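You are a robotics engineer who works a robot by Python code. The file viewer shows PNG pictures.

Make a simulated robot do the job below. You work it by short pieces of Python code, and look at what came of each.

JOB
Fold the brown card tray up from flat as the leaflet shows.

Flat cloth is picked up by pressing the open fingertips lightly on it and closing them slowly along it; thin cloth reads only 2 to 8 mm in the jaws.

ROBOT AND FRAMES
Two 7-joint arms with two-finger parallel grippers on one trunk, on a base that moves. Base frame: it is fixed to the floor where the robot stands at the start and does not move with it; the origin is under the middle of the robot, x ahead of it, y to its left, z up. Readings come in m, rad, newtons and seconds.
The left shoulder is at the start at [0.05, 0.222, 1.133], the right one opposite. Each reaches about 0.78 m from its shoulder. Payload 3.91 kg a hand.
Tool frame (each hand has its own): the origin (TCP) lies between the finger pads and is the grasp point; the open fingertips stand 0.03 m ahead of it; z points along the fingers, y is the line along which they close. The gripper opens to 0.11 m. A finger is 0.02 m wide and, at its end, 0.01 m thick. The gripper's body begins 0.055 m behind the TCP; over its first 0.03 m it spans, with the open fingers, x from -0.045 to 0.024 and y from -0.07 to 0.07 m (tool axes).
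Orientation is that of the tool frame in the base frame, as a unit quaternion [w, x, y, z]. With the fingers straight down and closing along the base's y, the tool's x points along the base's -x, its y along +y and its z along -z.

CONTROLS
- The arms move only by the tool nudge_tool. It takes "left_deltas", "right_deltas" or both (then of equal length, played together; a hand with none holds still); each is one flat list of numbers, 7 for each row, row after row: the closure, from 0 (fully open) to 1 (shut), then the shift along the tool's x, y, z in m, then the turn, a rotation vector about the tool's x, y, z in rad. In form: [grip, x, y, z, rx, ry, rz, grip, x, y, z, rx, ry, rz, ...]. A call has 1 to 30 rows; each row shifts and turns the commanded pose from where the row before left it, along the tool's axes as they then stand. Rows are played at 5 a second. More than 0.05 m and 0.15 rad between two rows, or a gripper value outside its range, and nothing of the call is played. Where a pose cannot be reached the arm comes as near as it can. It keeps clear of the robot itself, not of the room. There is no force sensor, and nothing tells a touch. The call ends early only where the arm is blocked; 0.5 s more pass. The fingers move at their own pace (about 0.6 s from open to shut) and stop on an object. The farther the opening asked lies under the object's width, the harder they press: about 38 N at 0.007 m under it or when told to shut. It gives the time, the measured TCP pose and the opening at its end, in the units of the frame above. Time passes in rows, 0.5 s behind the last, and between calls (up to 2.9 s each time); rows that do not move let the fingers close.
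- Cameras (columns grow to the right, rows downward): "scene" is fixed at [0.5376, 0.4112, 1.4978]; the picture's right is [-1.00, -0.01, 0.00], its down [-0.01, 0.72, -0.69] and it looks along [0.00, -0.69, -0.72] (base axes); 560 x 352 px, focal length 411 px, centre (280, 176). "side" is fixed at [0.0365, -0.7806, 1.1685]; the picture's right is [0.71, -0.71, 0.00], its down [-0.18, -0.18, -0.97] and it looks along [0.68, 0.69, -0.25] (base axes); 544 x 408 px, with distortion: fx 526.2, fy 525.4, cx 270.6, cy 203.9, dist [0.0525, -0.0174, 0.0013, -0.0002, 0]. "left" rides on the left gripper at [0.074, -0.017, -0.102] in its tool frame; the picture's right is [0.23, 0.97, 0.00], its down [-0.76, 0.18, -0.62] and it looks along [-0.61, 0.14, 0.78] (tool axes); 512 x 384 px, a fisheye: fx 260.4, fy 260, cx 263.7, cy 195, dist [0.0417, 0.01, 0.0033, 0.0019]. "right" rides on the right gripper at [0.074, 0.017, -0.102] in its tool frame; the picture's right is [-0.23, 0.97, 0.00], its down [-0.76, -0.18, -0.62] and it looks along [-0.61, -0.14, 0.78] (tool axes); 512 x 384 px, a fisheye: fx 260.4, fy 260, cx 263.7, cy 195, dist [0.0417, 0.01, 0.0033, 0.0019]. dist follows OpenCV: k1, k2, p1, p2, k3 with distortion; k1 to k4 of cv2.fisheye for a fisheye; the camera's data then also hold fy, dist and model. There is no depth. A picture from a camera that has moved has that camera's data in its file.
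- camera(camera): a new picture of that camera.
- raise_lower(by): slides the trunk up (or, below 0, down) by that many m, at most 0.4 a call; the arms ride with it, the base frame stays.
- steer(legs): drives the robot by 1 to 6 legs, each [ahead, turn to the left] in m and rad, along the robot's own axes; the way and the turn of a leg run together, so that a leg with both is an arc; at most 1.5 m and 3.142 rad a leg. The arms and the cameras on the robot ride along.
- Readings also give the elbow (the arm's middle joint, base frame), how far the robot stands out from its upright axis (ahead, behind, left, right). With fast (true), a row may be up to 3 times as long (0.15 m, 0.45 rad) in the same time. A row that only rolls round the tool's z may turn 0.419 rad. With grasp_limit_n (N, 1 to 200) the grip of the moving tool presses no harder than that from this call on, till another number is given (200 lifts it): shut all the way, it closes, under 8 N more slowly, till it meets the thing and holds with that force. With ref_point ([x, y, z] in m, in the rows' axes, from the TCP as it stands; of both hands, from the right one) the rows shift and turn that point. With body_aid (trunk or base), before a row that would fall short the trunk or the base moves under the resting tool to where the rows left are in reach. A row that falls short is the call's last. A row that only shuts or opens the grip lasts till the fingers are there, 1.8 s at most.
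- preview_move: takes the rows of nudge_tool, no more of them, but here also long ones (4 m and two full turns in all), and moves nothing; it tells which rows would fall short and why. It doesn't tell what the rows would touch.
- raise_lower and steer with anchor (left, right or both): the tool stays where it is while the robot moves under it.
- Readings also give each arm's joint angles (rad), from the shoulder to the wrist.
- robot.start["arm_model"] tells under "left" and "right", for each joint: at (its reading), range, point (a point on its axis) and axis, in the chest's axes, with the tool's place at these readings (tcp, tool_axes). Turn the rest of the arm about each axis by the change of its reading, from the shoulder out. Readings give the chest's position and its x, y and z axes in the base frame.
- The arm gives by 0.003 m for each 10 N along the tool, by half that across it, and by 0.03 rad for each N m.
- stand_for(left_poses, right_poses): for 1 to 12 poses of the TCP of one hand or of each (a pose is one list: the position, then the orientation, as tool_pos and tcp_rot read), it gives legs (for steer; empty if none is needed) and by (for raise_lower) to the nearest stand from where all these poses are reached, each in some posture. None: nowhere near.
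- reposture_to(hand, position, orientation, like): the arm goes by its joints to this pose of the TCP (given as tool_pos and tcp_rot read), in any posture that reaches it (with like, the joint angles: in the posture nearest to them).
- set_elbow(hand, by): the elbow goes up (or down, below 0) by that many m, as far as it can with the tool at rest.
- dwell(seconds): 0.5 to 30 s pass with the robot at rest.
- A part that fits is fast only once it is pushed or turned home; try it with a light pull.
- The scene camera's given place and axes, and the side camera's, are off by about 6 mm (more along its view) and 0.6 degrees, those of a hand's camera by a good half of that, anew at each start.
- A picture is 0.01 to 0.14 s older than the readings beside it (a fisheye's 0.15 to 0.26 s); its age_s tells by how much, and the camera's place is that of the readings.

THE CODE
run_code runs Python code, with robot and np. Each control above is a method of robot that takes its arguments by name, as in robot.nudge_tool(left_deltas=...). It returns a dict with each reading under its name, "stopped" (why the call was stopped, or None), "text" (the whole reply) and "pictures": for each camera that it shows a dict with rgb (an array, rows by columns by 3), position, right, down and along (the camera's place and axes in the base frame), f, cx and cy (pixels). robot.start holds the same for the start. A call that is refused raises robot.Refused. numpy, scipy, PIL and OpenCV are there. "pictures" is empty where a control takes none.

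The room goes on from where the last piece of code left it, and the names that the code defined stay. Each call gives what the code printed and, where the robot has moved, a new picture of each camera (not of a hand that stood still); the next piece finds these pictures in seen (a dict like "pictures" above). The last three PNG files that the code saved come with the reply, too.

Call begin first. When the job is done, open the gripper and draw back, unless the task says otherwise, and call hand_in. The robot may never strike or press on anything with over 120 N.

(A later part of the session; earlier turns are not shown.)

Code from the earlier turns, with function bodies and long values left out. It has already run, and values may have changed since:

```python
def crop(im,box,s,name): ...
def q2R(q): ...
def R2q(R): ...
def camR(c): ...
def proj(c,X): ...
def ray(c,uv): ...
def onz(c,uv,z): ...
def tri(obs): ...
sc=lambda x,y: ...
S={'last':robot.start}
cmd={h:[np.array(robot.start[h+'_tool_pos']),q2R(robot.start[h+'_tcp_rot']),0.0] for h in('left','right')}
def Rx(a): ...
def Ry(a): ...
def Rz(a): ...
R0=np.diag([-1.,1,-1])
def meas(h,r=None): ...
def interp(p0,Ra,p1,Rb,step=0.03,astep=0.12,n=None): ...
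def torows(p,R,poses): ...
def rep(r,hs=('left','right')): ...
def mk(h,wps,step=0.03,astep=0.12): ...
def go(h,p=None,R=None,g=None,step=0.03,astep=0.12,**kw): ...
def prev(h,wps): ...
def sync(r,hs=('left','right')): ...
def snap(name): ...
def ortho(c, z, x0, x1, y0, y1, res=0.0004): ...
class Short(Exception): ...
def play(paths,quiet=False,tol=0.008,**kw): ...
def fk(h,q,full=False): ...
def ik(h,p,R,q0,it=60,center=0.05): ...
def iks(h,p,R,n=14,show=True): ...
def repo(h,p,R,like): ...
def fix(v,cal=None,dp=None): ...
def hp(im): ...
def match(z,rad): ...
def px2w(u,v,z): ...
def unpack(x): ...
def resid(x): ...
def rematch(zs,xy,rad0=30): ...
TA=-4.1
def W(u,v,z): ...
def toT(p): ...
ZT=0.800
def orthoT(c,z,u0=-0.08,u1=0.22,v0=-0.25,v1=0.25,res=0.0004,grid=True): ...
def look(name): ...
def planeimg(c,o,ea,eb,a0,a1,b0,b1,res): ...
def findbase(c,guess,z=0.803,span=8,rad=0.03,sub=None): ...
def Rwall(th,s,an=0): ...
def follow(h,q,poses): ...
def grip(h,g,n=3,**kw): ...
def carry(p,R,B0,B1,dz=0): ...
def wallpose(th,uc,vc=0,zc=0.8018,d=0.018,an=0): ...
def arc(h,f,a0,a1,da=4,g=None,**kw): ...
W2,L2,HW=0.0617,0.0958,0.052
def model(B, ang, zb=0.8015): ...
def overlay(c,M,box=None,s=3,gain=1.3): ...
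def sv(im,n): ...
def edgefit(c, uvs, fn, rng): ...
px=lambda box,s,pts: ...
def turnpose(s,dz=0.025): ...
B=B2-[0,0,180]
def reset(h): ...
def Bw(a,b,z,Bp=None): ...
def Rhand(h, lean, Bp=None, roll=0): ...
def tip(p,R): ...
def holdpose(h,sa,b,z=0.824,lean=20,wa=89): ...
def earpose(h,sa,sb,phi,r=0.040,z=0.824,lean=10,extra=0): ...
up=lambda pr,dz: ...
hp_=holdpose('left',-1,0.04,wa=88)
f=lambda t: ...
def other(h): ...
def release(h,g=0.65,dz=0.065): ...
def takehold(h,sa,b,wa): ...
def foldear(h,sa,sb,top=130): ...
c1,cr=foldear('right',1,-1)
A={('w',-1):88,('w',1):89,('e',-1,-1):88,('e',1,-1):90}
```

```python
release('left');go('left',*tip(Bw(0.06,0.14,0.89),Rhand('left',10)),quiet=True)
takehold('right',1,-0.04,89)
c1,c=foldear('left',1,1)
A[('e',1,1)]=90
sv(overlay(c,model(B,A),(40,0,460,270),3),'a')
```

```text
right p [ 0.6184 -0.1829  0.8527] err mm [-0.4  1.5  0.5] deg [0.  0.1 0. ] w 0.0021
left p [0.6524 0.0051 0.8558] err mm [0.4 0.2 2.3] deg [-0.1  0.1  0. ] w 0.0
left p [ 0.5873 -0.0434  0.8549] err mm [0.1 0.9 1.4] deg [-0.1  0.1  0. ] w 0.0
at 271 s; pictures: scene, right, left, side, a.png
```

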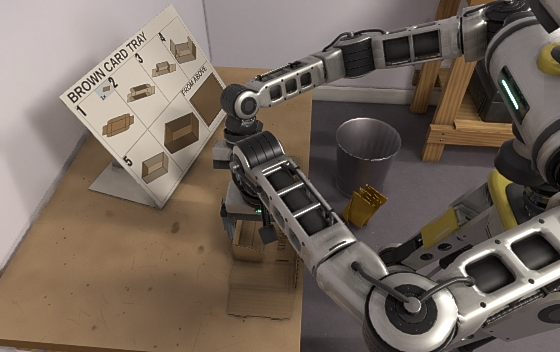

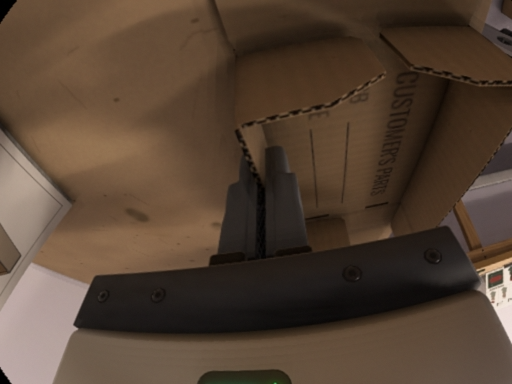

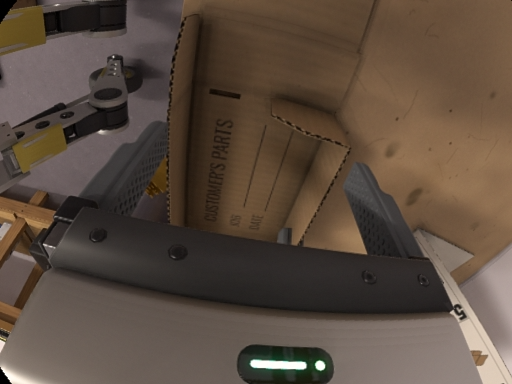

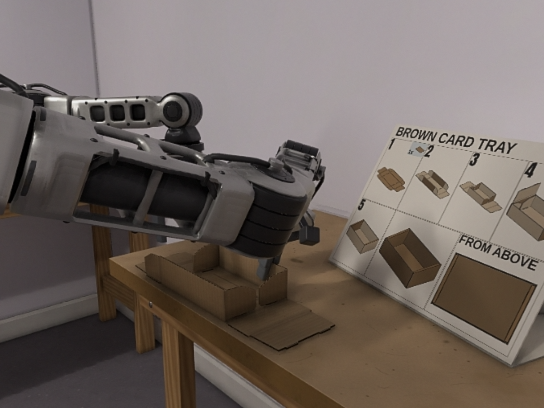

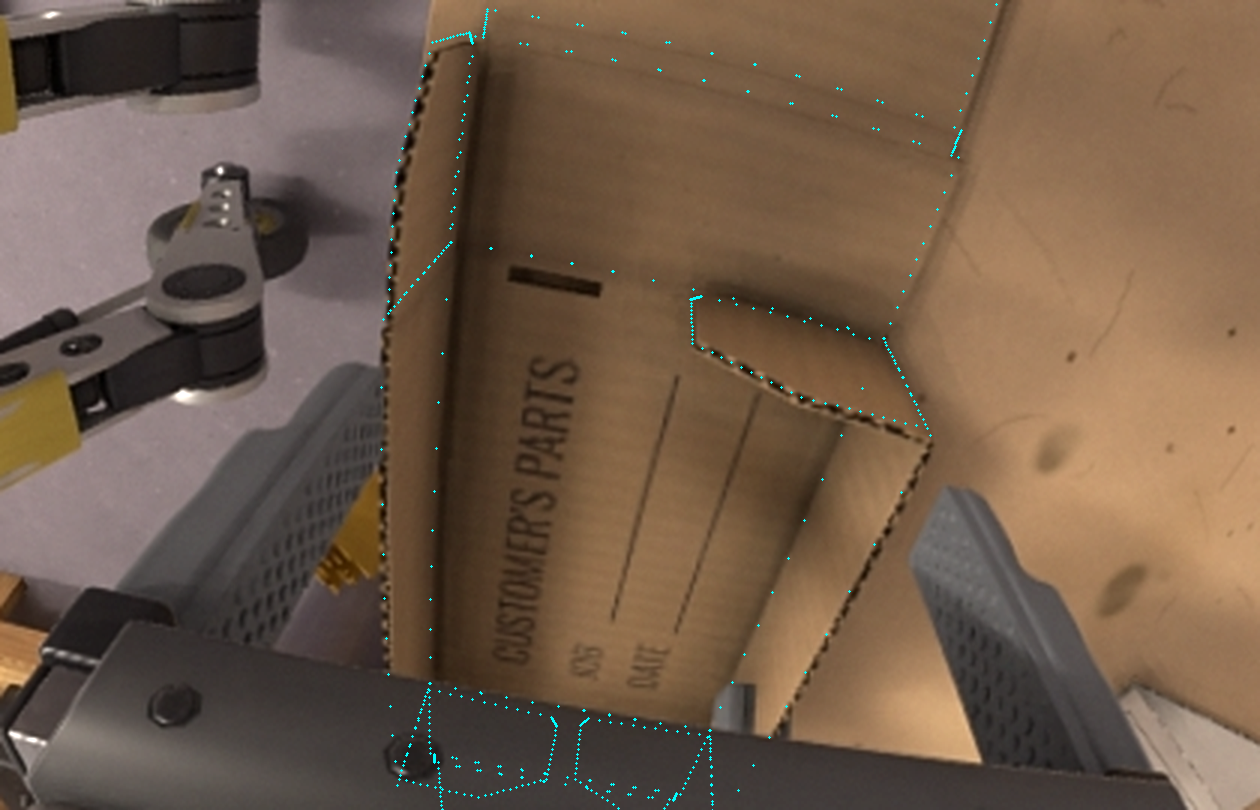

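```python
release('right');takehold('right',-1,-0.04,88)
c1,c=foldear('left',-1,1)
A[('e',-1,1)]=90
sv(overlay(c,model(B,A),(40,0,460,270),3),'a')
```

```text
right p [ 0.4932 -0.1751  0.8521] err mm [ 0.2  0.3 -0.1] deg [-0.1  0.1  0.2] w 0.002
left p [0.4881 0.0164 0.8546] err mm [ 0.1 -0.3  1.1] deg [-0.2  0.1  0. ] w 0.0
left p [ 0.5459 -0.0416  0.856 ] err mm [ 0.7 -0.3  2.5] deg [-0.1  0.2 -0.1] w 0.0
at 294 s; pictures: scene, right, side, a.png
```

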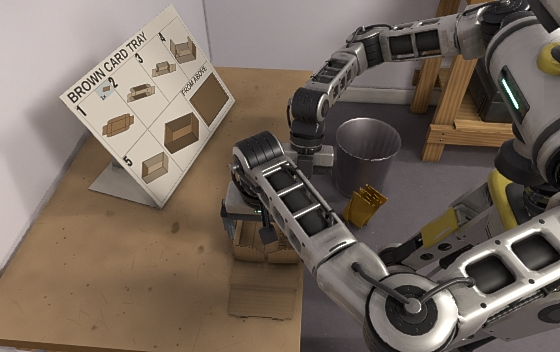

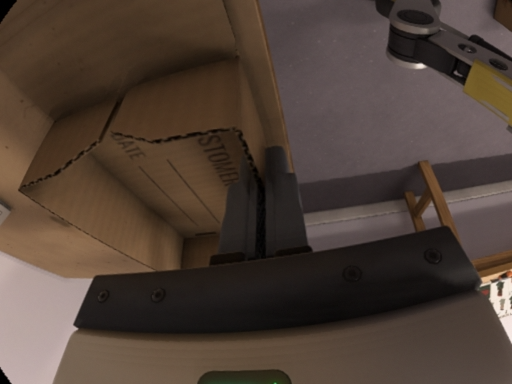

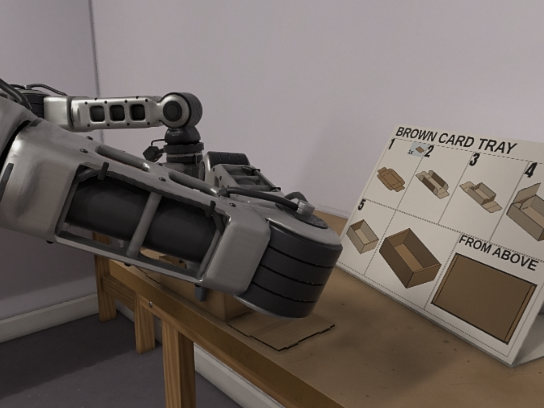

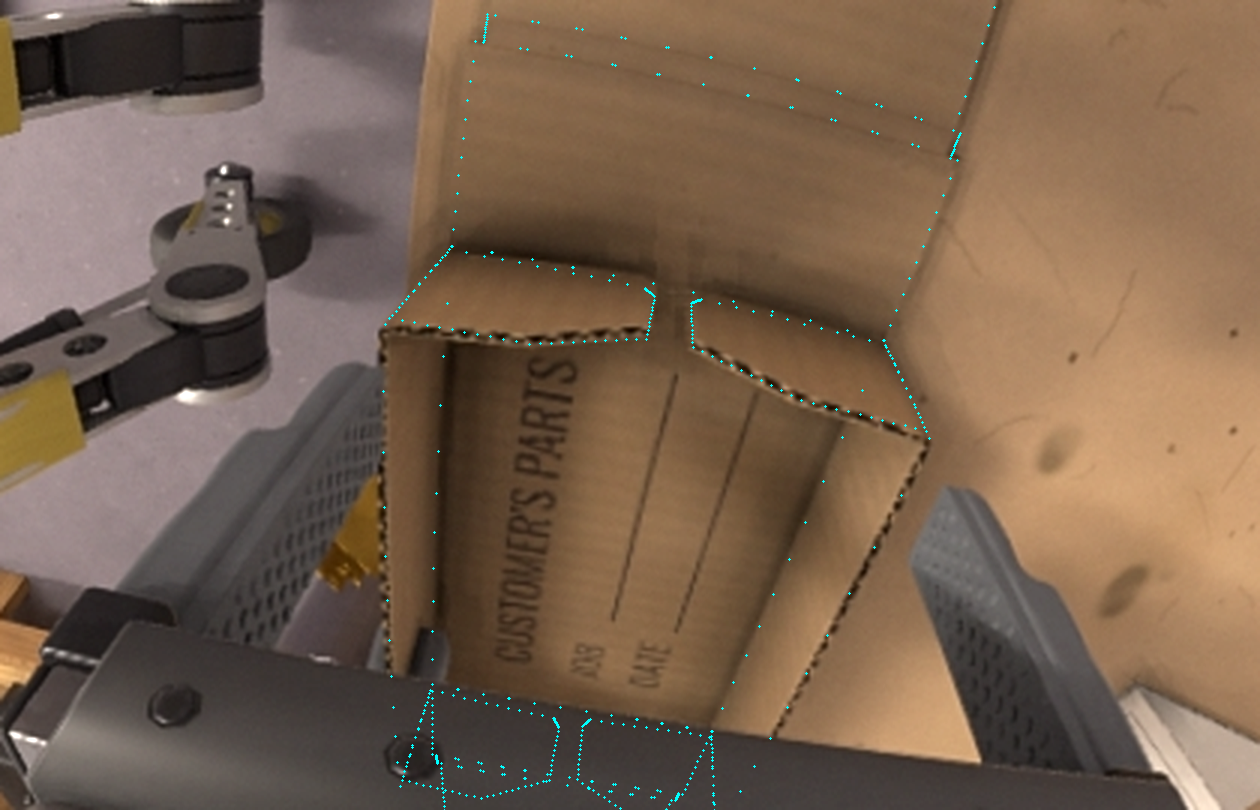

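```python
LE,HO,HS,HI=0.0978,0.054,0.0068,0.052
def model(B,ang,zb=0.8015,_m=model if 'model0' not in globals() else model0):
    out=_m(B,ang,zb);R=Rz(TA+B[2]);o=W(B[0],B[1],zb);ea=np.array([1.,0,0])
    for sb in(1,-1):
        h=np.array([0,sb*LE,0]);t=0
        for k,l,w0,w1 in(('o',HO,0.063,0.063),('s',HS,0.060,0.060),('i',HI,0.058,0.056)):
            t+=np.radians(ang.get((k,sb),0));d=np.array([0,sb*np.cos(t),np.sin(t)])
            out[k,sb]=np.array([h+w0*ea,h+l*d+w1*ea,h+l*d-w1*ea,h-w0*ea])@R.T+o;h=h+l*d
    return out
model0=model.__defaults__[1]
def Rend(sb,lean): return Rz(TA+B[2])@Rx(-sb*lean)@R0
def cornerpose(sb,s,z,lean=50,a=0):
    # upper/inner corner of the shut fingertips at (s outward of the end crease, z over the table)
    R=Rend(sb,lean);return tip(Bw(a,sb*(LE+s),ZT+z)+sb*0.01*R[:,1],R)
def polar(sb,r,th,lean=50):
    t=np.radians(th);return cornerpose(sb,r*np.cos(t)+0.0015*np.sin(t),0.0015+r*np.sin(t)-0.0015*np.cos(t),lean)
sb=1
print(Rend(1,50),toT(cornerpose(1,0.1,0.018)[0]))
wps=[cornerpose(1,0.10,0.10,20),cornerpose(1,0.135,0.05),cornerpose(1,0.135,0.019),cornerpose(1,0.096,0.019),polar(1,0.092,35),polar(1,0.088,50),polar(1,0.045,58),polar(1,0.045,90)]
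print(prev('left',wps))
```

```text
[[-0.9974  0.046  -0.0548]
 [ 0.0715  0.6411 -0.7641]
 [ 0.     -0.766  -0.6428]] [0.0745 0.2277 0.8296]
every row is in reach
at 294 s; pictures: scene, side
```

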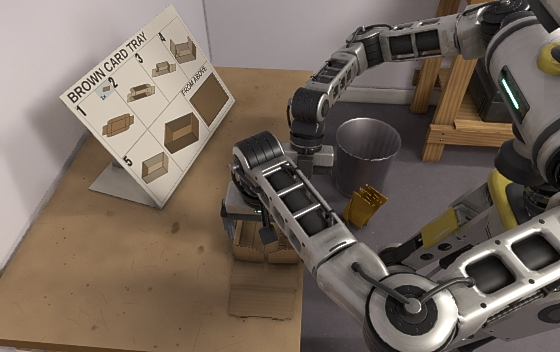

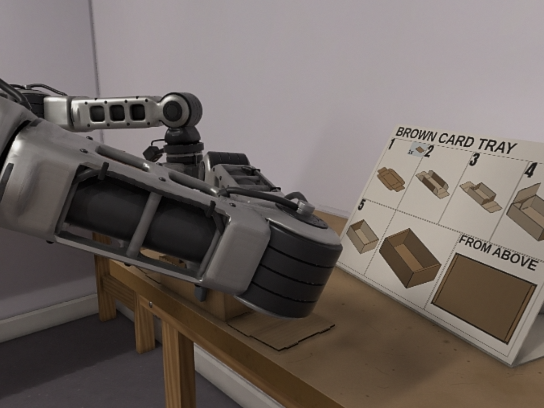

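```python
go('left',cmd['left'][0]+[0,0.05,0.0],g=1.0,quiet=True)
play({'left':mk('left',[wps[0],wps[1]])},quiet=True)
go('left',*wps[2],step=0.008)
grip('right',1.0,2,grasp_limit_n=38,quiet=True)
ph=cmd['right'][0].copy()
go('right',ph+[0,0,0.042],step=0.006)
c=look('left');sv(overlay(c,model(B,A,0.8435),(40,0,460,270),3),'a')
```

```text
left p [0.5778 0.1317 0.8306] err mm [-0.9 -0.  -0. ] deg [-0.1 -0.   0.2] w 0.0004
right p [ 0.4915 -0.1768  0.8926] err mm [-1.5 -1.4 -1.6] deg [-0.2  0.2  0.2] w 0.002
at 304 s; pictures: scene, right, left, side, a.png
```

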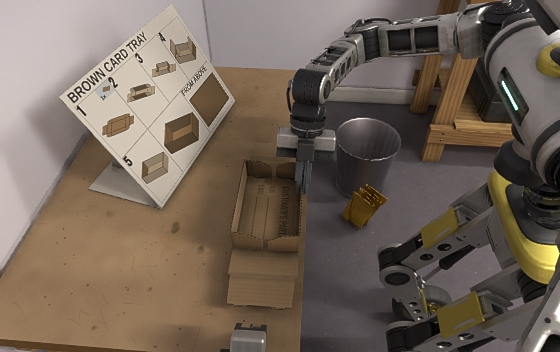

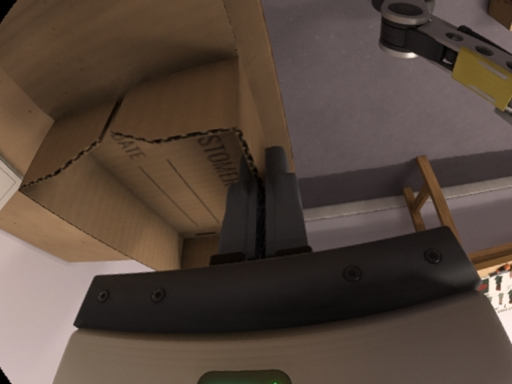

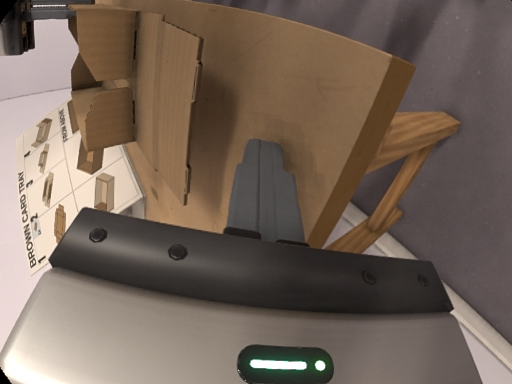

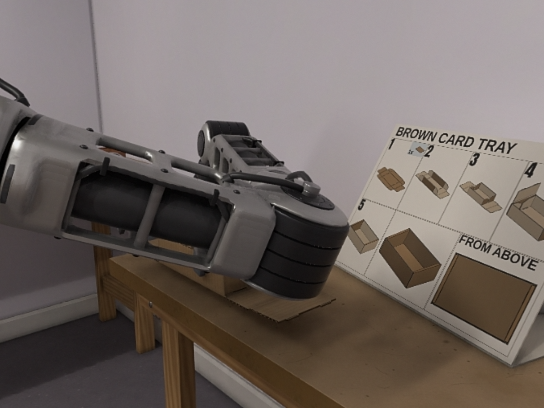

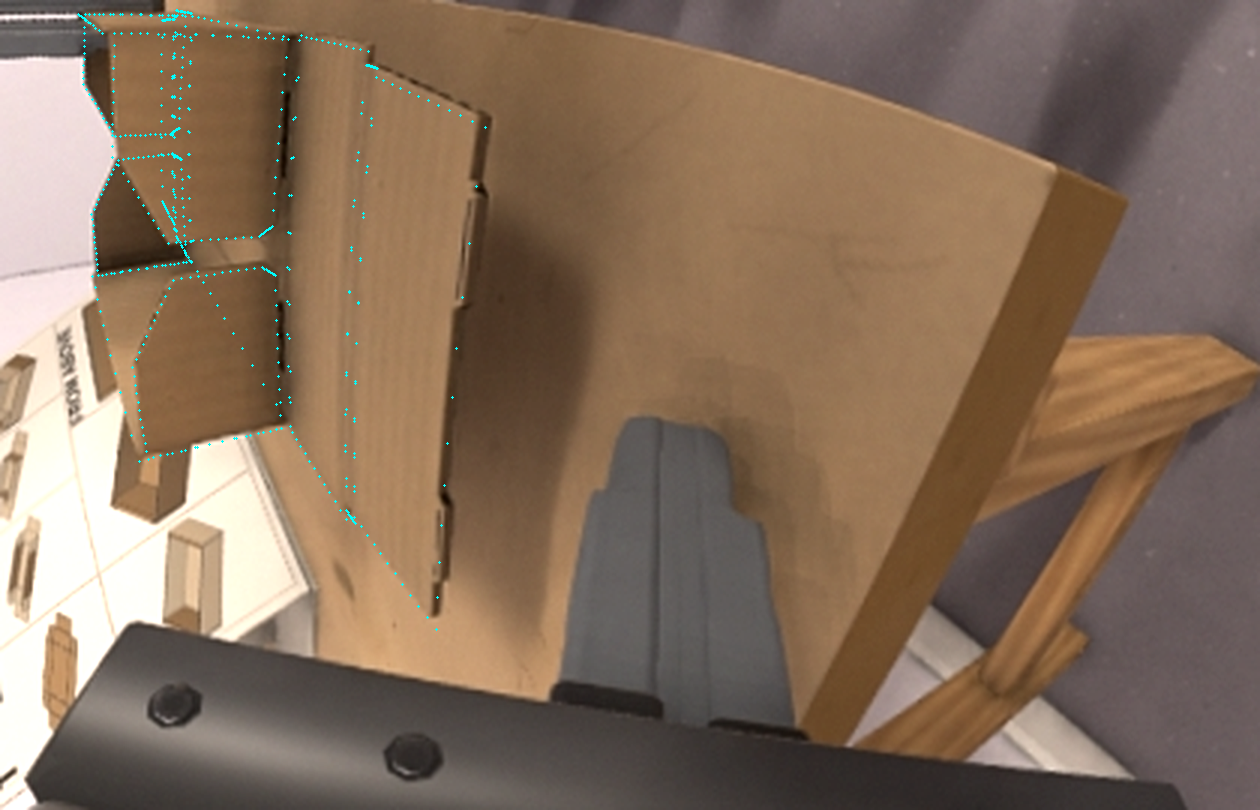

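```python
go('left',*cornerpose(1,0.094,0.019),step=0.008,quiet=True)
go('right',ph,step=0.006)
c0=look('left')
play({'left':mk('left',[polar(1,0.091,22),polar(1,0.091,35),polar(1,0.088,50)],step=0.005)})
c=look('left');A[('o',1)]=50
sv(overlay(c0,None,(0,0,420,270),2.5),'a');sv(overlay(c,model(B,A),(0,0,420,270),3),'b')
```

```text
right p [ 0.4938 -0.1755  0.8528] err mm [ 0.8 -0.1  0.6] deg [0.2 0.1 0.2] w 0.002
left p [0.5748 0.0559 0.8805] err mm [1.6 1.3 0.9] deg [ 0.1 -0.2  0.2] w 0.0004
at 311 s; pictures: scene, right, left, side, a.png, b.png
```

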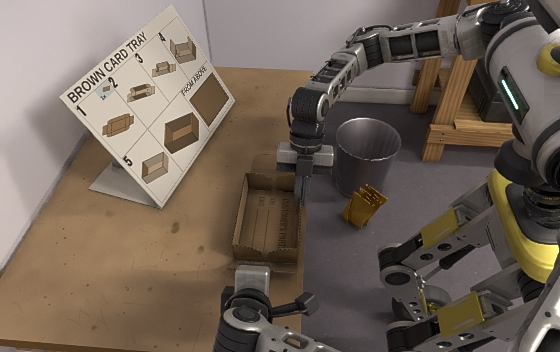

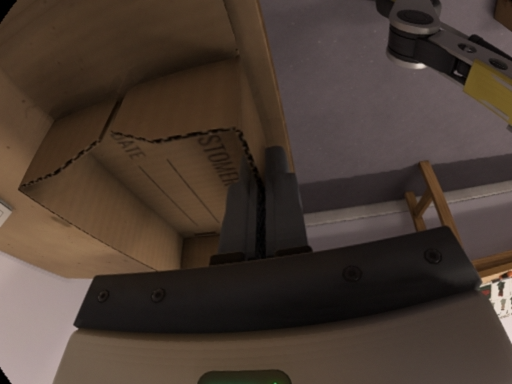

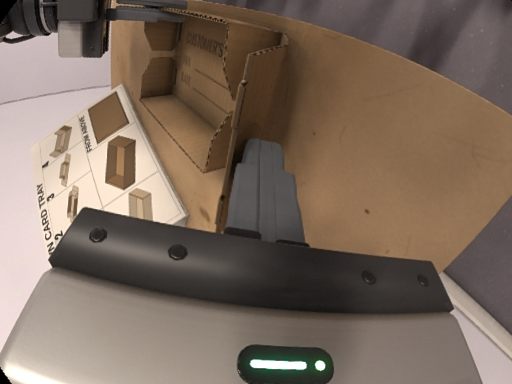

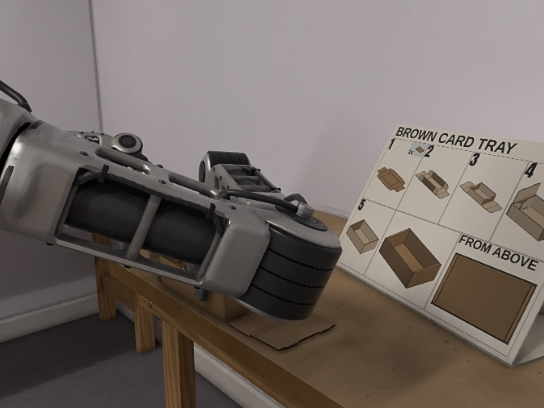

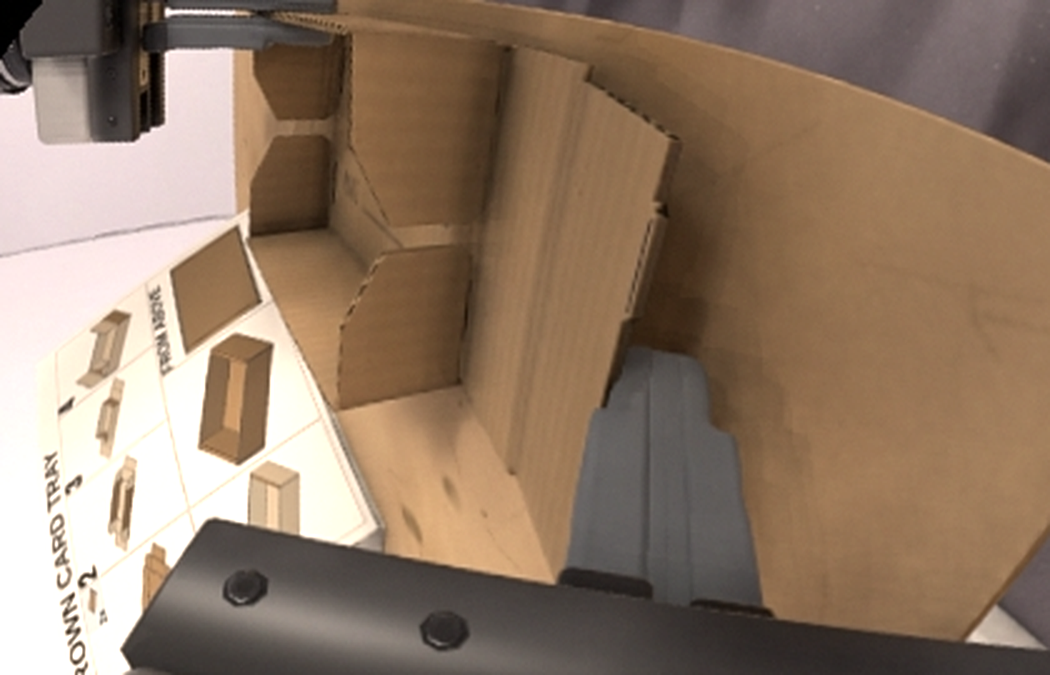

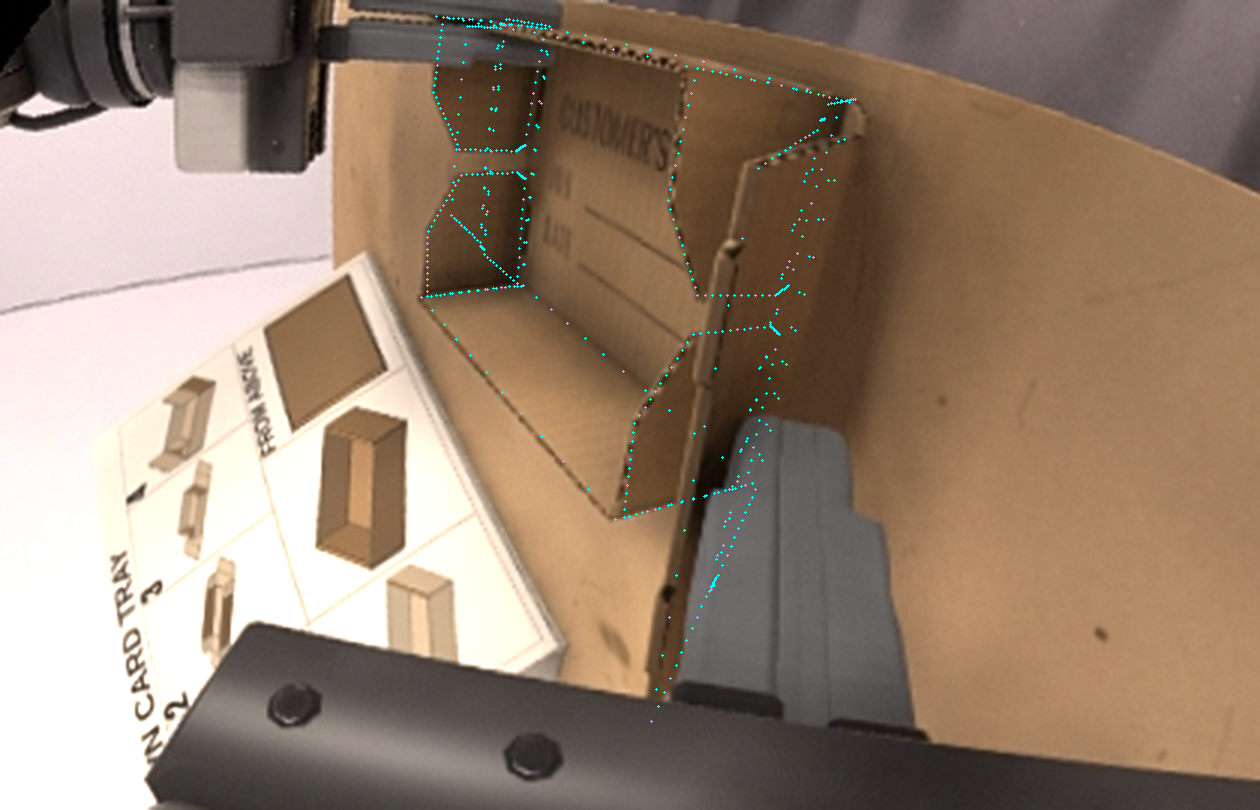

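```python
play({'left':mk('left',[polar(1,0.080,57),polar(1,0.044,60)],step=0.005)})
arc('left',lambda t:polar(1,0.044,t),60,90,da=4)
c=look('left');A[('o',1)]=90
sv(overlay(c,model(B,A),(0,0,420,270),3),'a');sv(overlay(look('scene'),None,(200,140,340,320),5),'b')
```

```text
left p [0.5712 0.022  0.8519] err mm [0.5 1.7 1.4] deg [ 0.  -0.2  0.3] w 0.0004
left p [ 0.5706 -0.0008  0.8585] err mm [1.5 0.6 1.4] deg [ 0.  -0.   0.2] w 0.0004
at 317 s; pictures: scene, left, side, a.png, b.png
```

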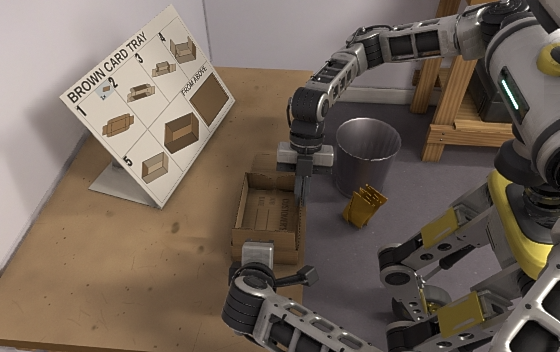

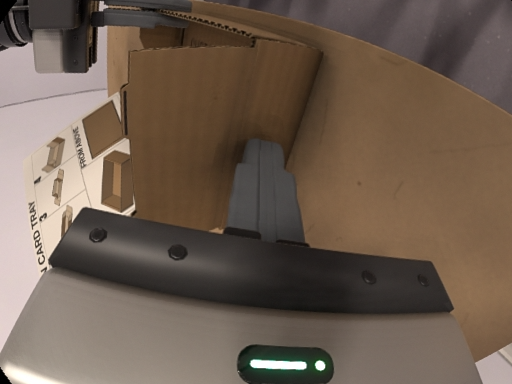

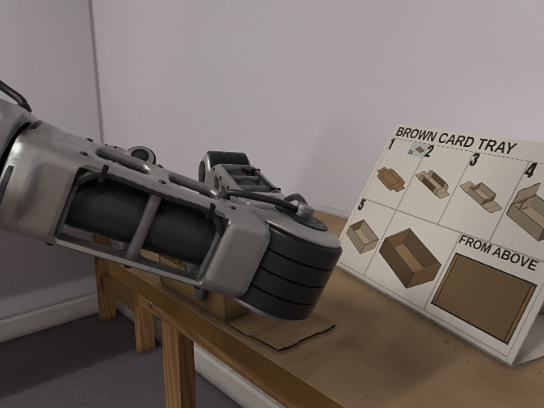

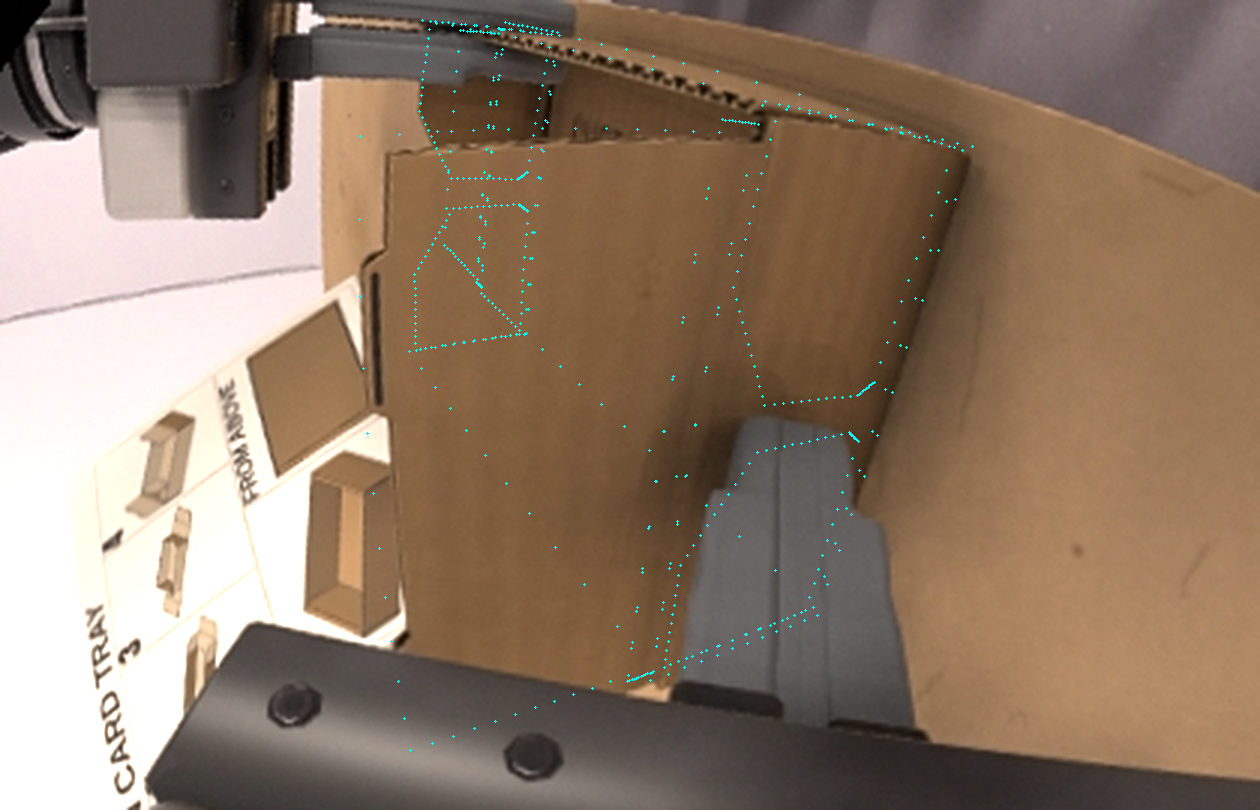

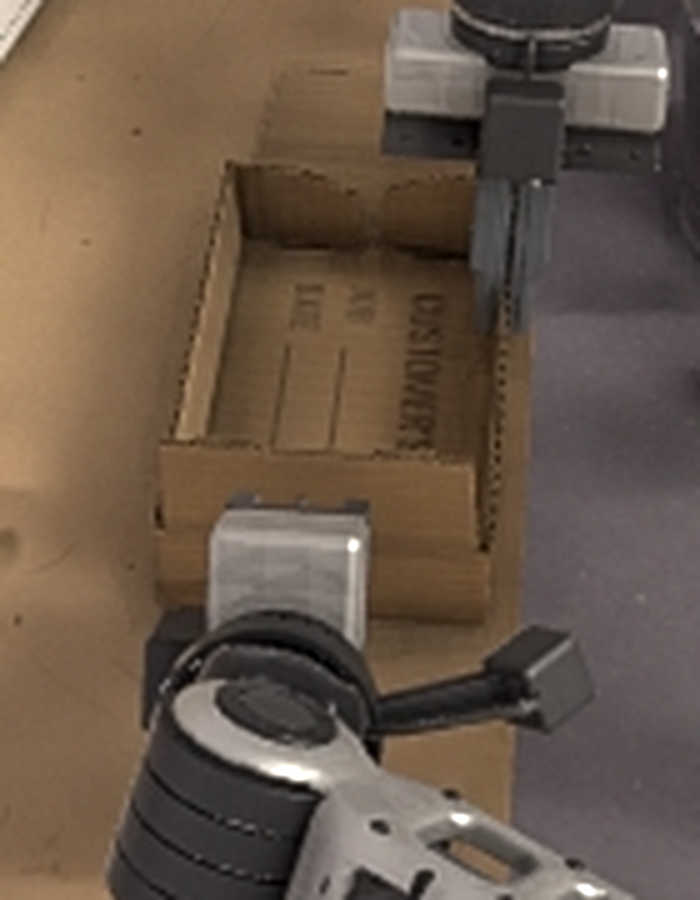

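```python
arc('left',lambda t:polar(1,0.044,t),90,95,da=2)
S['last']=robot.dwell(seconds=2);rep(S['last'])
c0=fix(snap('left'))
arc('left',lambda t:polar(1,0.044,t),95,50,da=6,quiet=True)
play({'left':mk('left',[cornerpose(1,0.06,0.025,55),cornerpose(1,0.12,0.04,50)],step=0.012)},quiet=True)
c=look('left');A[('o',1)]=55
sv(overlay(c0,None,(0,0,420,270),2.5),'b');sv(overlay(c,model(B,A),(0,0,420,270),3),'a')
```

```text
left p [ 0.5691 -0.0038  0.8577] err mm [0.2 1.5 0.6] deg [ 0.  -0.2  0.1] w 0.0004
left p [ 0.5691 -0.0039  0.8577] err mm [0.2 1.4 0.6] deg [ 0.  -0.   0.2] w 0.0004
right p [ 0.4938 -0.1757  0.8527] err mm [ 0.8 -0.3  0.5] deg [-0.2  0.1  0.1] w 0.002
at 324 s; pictures: scene, left, side, b.png, a.png
```

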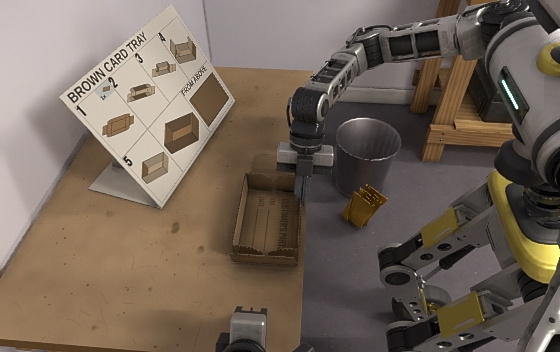

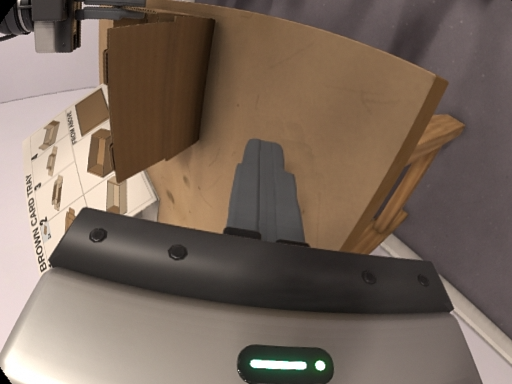

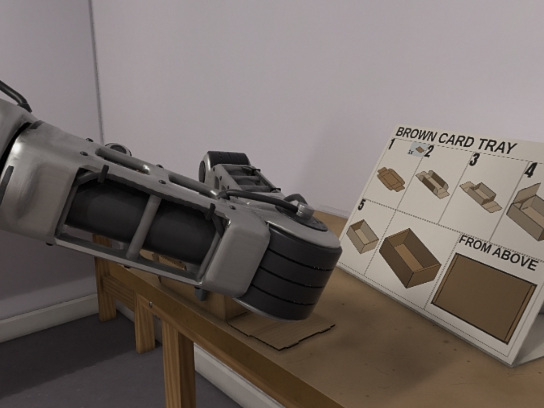

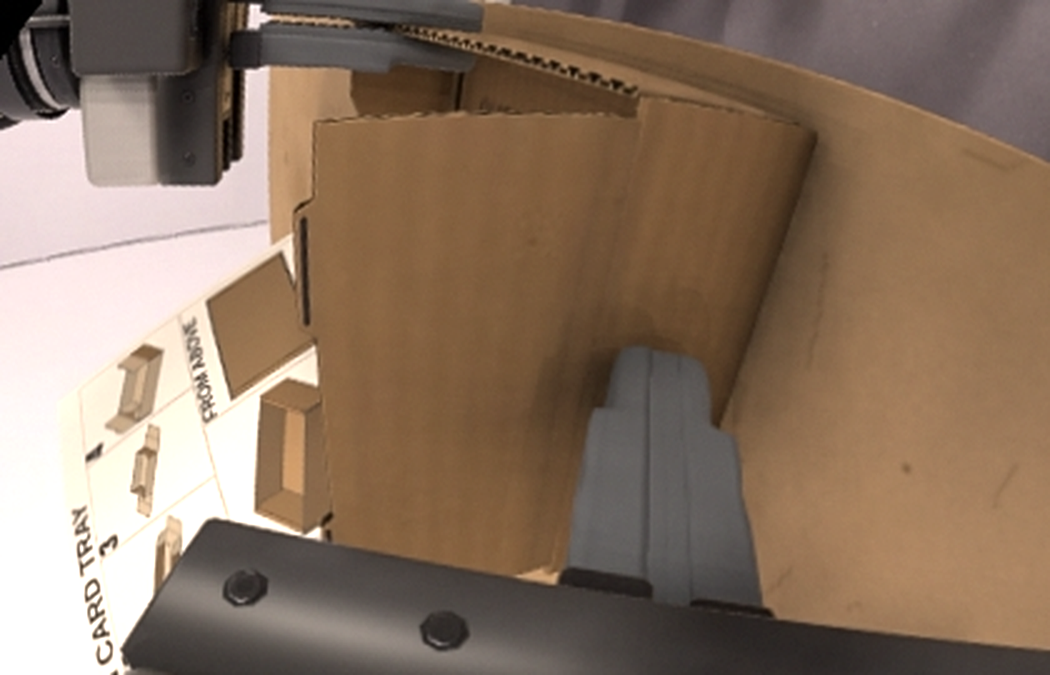

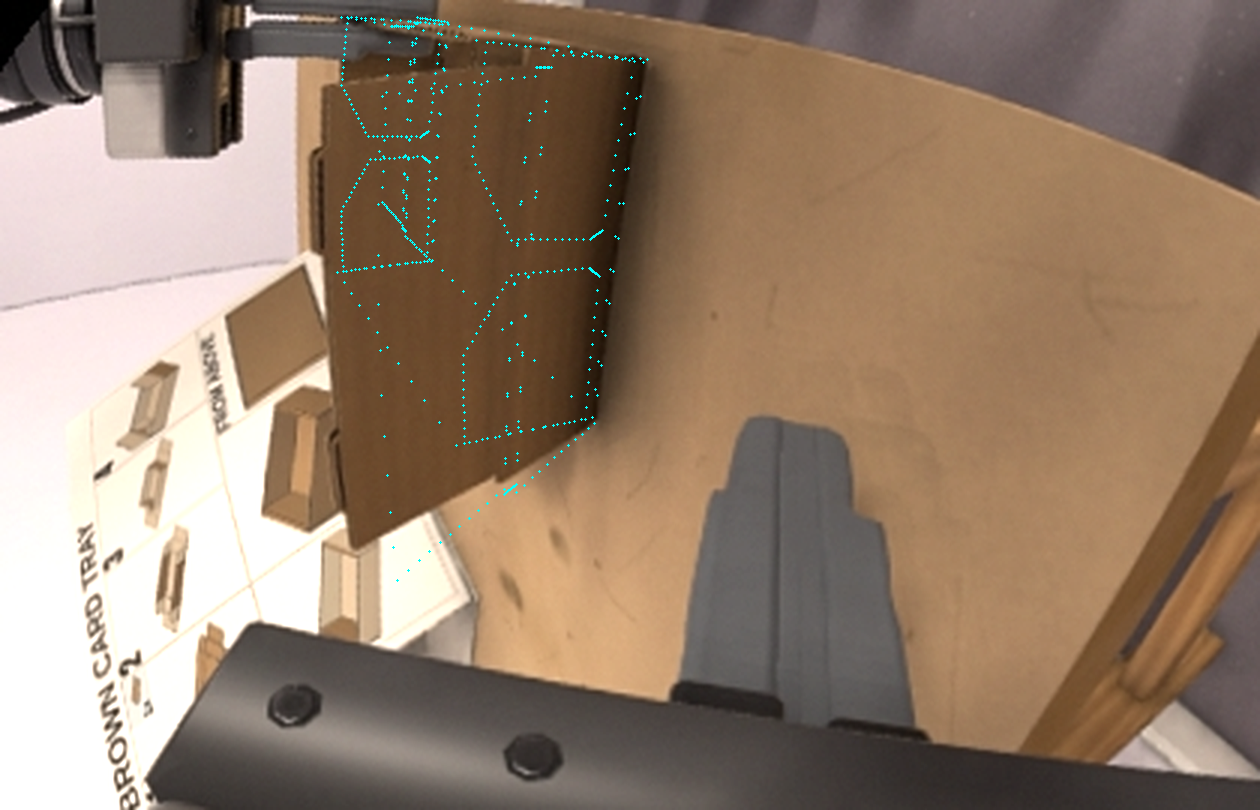

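```python
A[('o',1)]=62;A[('i',1)]=4
release('right',dz=0.075)
go('right',*tip(Bw(0,-0.075,0.90),Rhand('right',5)),0.0,quiet=True)
cr=look('right');B2,s_=findbase(cr,(B[0],B[1],180),sub=(-0.04,0.04,-0.04,0.06));print(B2,s_)
B=B2-[0,0,180]
sv(overlay(cr,model(B,A),(40,0,460,270),3),'a')
go('right',*tip(Bw(0,-0.19,0.90),Rhand('right',15)),1.0,quiet=True)
play({'left':mk('left',[cornerpose(1,0.12,0.13,30),tip(Bw(-0.04,0.12,0.955),Rhand('left',5))])})
```

```text
[  0.075  -0.    179.6  ] 0.95
left p [ 0.5312 -0.0069  0.9866] err mm [ 1.1 -1.9  1.7] deg [0.2 0.  0.1] w 0.0004
at 333 s; pictures: scene, right, left, side, a.png
```

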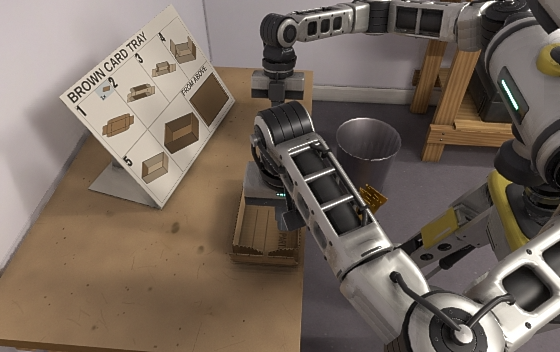

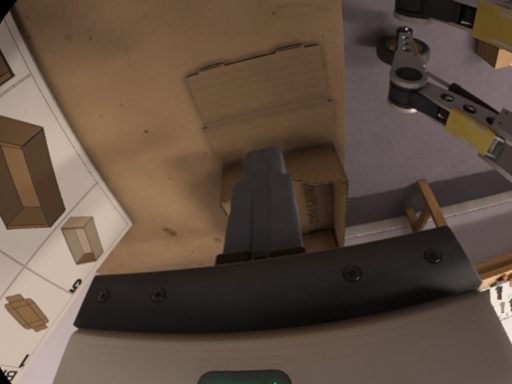

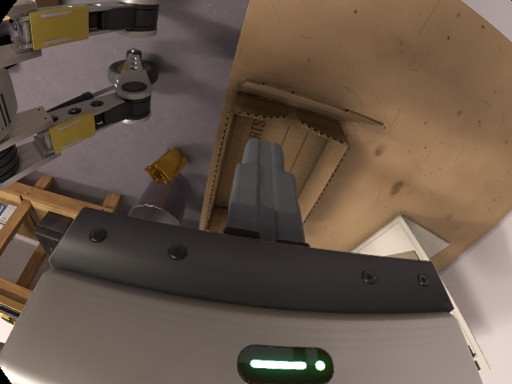

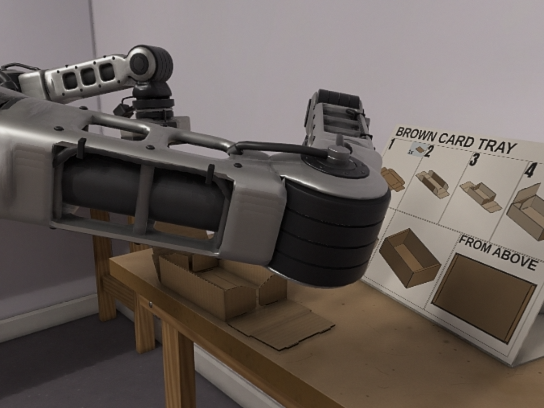

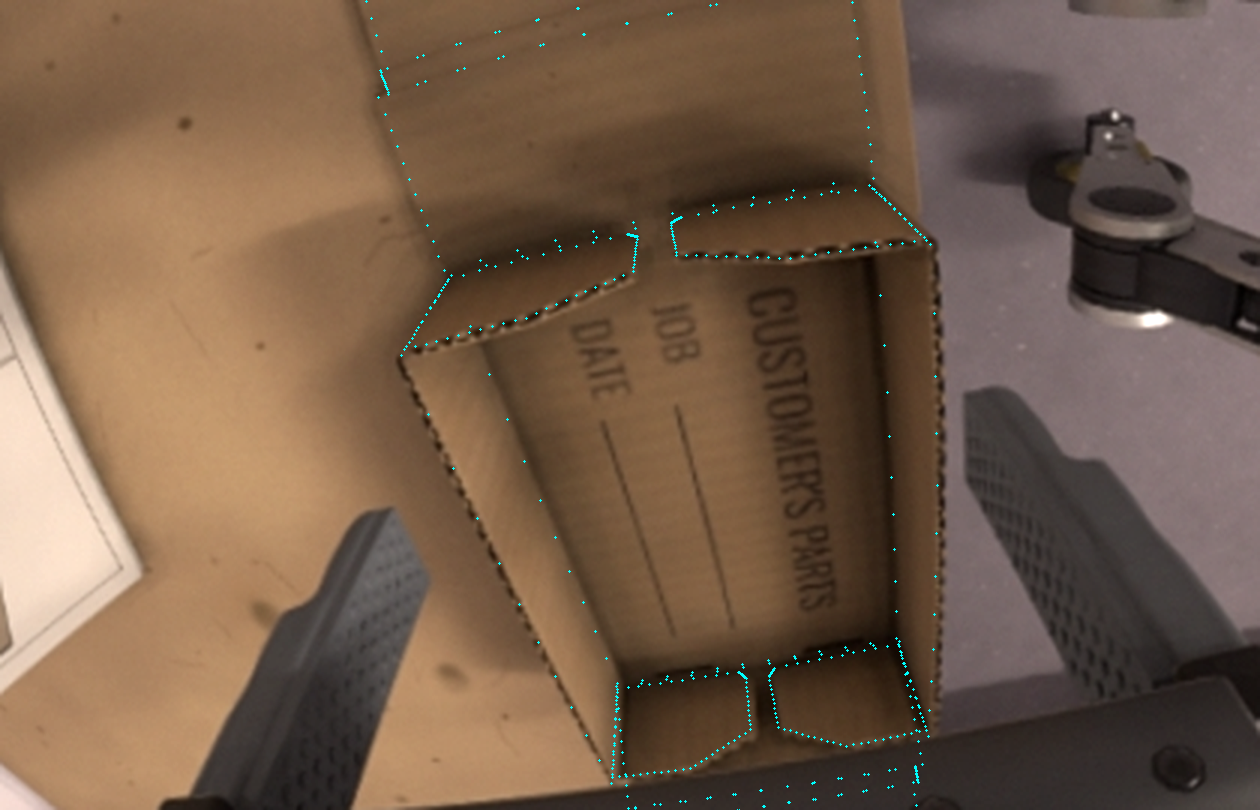

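```python
hp_=holdpose('left',-1,0.025,lean=5,wa=88)
go('left',*up(hp_,0.12),0.65,quiet=True);reset('left')
go('left',*hp_,step=0.015);grip('left',1.0,5,grasp_limit_n=38)
wps=[cornerpose(-1,0.10,0.10,20),cornerpose(-1,0.135,0.05),cornerpose(-1,0.135,0.0195),cornerpose(-1,0.096,0.0195),polar(-1,0.092,35),polar(-1,0.088,50),polar(-1,0.045,58),polar(-1,0.045,90)]
t=prev('right',wps);print(t);assert t=='every row is in reach'
play({'right':mk('right',[wps[0],wps[1]])},quiet=True)
go('right',*wps[2],step=0.008)
ph=cmd['left'][0].copy()
go('left',ph+[0,0,0.042],step=0.006)
c=look('right');sv(overlay(c,model(B,A,0.8435),(92,0,512,270),3),'a')
```

```text
left p [ 0.4987 -0.0967  0.9749] err mm [-0.5  1.2  1. ] deg [ 0.1  0.2 -0. ] w 0.0382
[1.518, 0.464, -1.388, 1.766, 1.548, -1.646, -0.284]
left p [ 0.4987 -0.098   0.854 ] err mm [-0.5 -0.1  0.1] deg [ 0.1  0.3 -0. ] w 0.0382
left p [ 0.4992 -0.0979  0.8539] err mm [-0. -0.  0.] deg [ 0.1  0.3 -0. ] w 0.0019
every row is in reach
right p [ 0.5395 -0.3904  0.831 ] err mm [-0.3  1.4 -0.1] deg [-0.1 -0.2  0.2] w 0.0
left p [ 0.4999 -0.0988  0.8968] err mm [ 0.7 -0.9  0.9] deg [ 0.1  0.3 -0. ] w 0.0019
at 347 s; pictures: scene, right, left, side, a.png
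```

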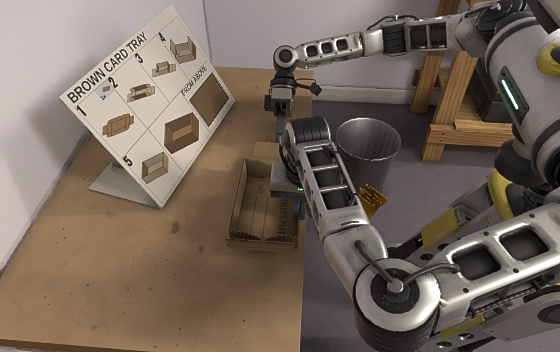

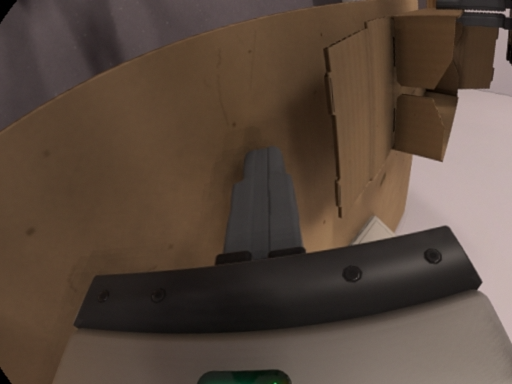

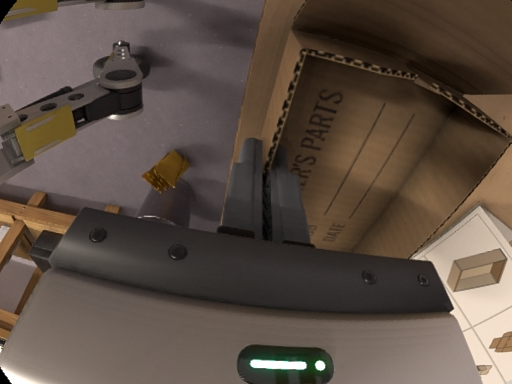

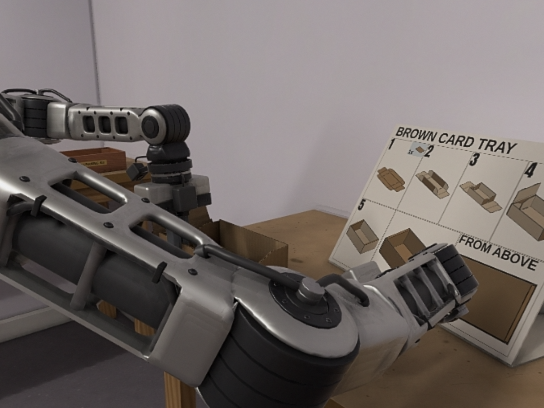

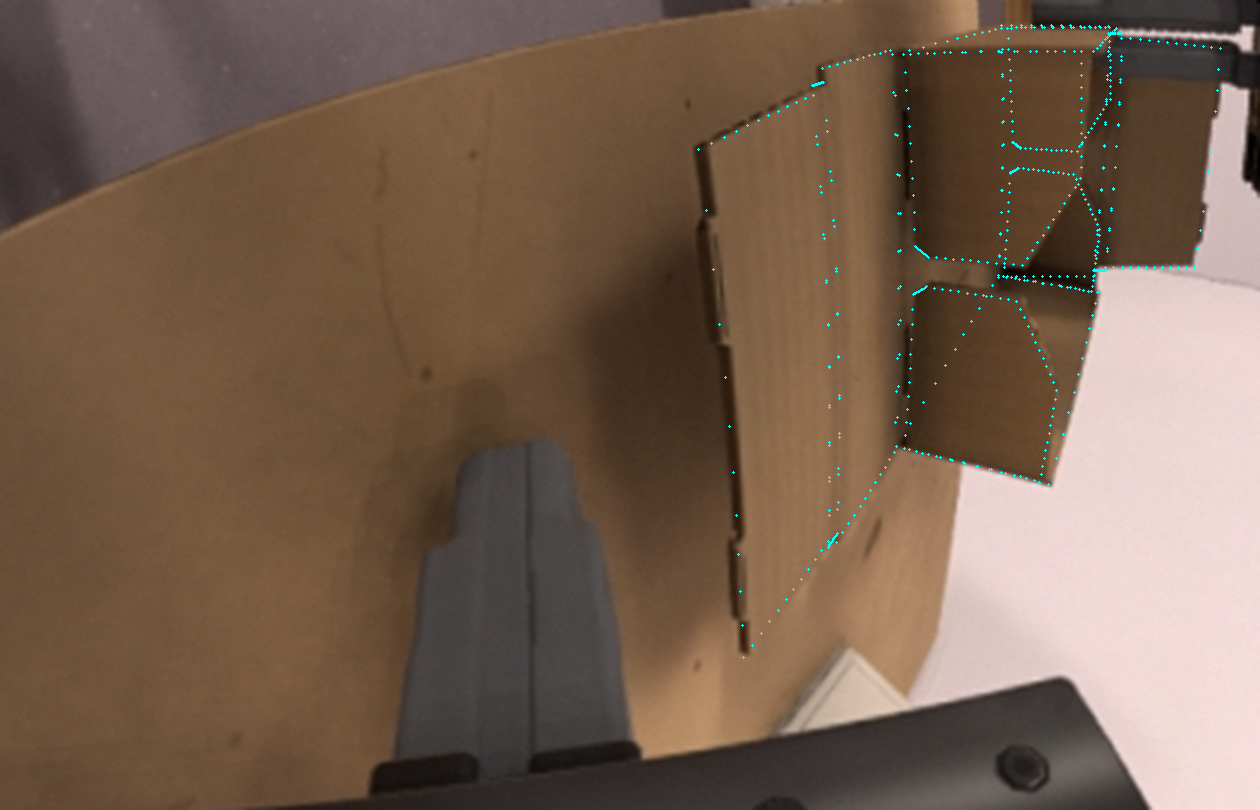

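```python
print(toT(S['last']['right_elbow']),S['last']['right_joint angles'])
go('right',*cornerpose(-1,0.094,0.0195),step=0.008,quiet=True)
go('left',ph,step=0.006)
play({'right':mk('right',[polar(-1,0.091,22),polar(-1,0.091,35),polar(-1,0.088,50)],step=0.005)})
play({'right':mk('right',[polar(-1,0.080,57),polar(-1,0.044,60)],step=0.005)})
arc('right',lambda t:polar(-1,0.044,t),60,95,da=4)
S['last']=robot.dwell(seconds=2);rep(S['last'])
c=fix(snap('right'));A[('o',-1)]=90
sv(overlay(c,model(B,A),(92,0,512,270),3),'a');sv(overlay(look('scene'),None,(200,110,340,300),5),'b')
```

```text
[-0.2071 -0.4611  0.9995] [0.805, 0.857, -0.922, 1.25, 1.993, -1.283, 0.073]
left p [ 0.4998 -0.0973  0.8546] err mm [0.6 0.6 0.7] deg [-0.2  0.3  0. ] w 0.0019
right p [ 0.5475 -0.3153  0.8807] err mm [ 1.6 -0.6  1.1] deg [-0.2 -0.2 -0. ] w 0.0
right p [ 0.548  -0.2804  0.8517] err mm [-0.6  0.   1.2] deg [-0.2 -0.1  0.1] w 0.0
right p [ 0.551  -0.256   0.8585] err mm [ 0.4 -1.2  1.4] deg [-0.3 -0.3 -0.1] w 0.0
left p [ 0.499  -0.0973  0.8553] err mm [-0.2  0.6  1.4] deg [0.3 0.1 0.4] w 0.0019
right p [ 0.551  -0.2558  0.8585] err mm [ 0.4 -1.   1.4] deg [-0.3 -0.3 -0.1] w 0.0
at 360 s; pictures: scene, right, left, side, a.png, b.png
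```

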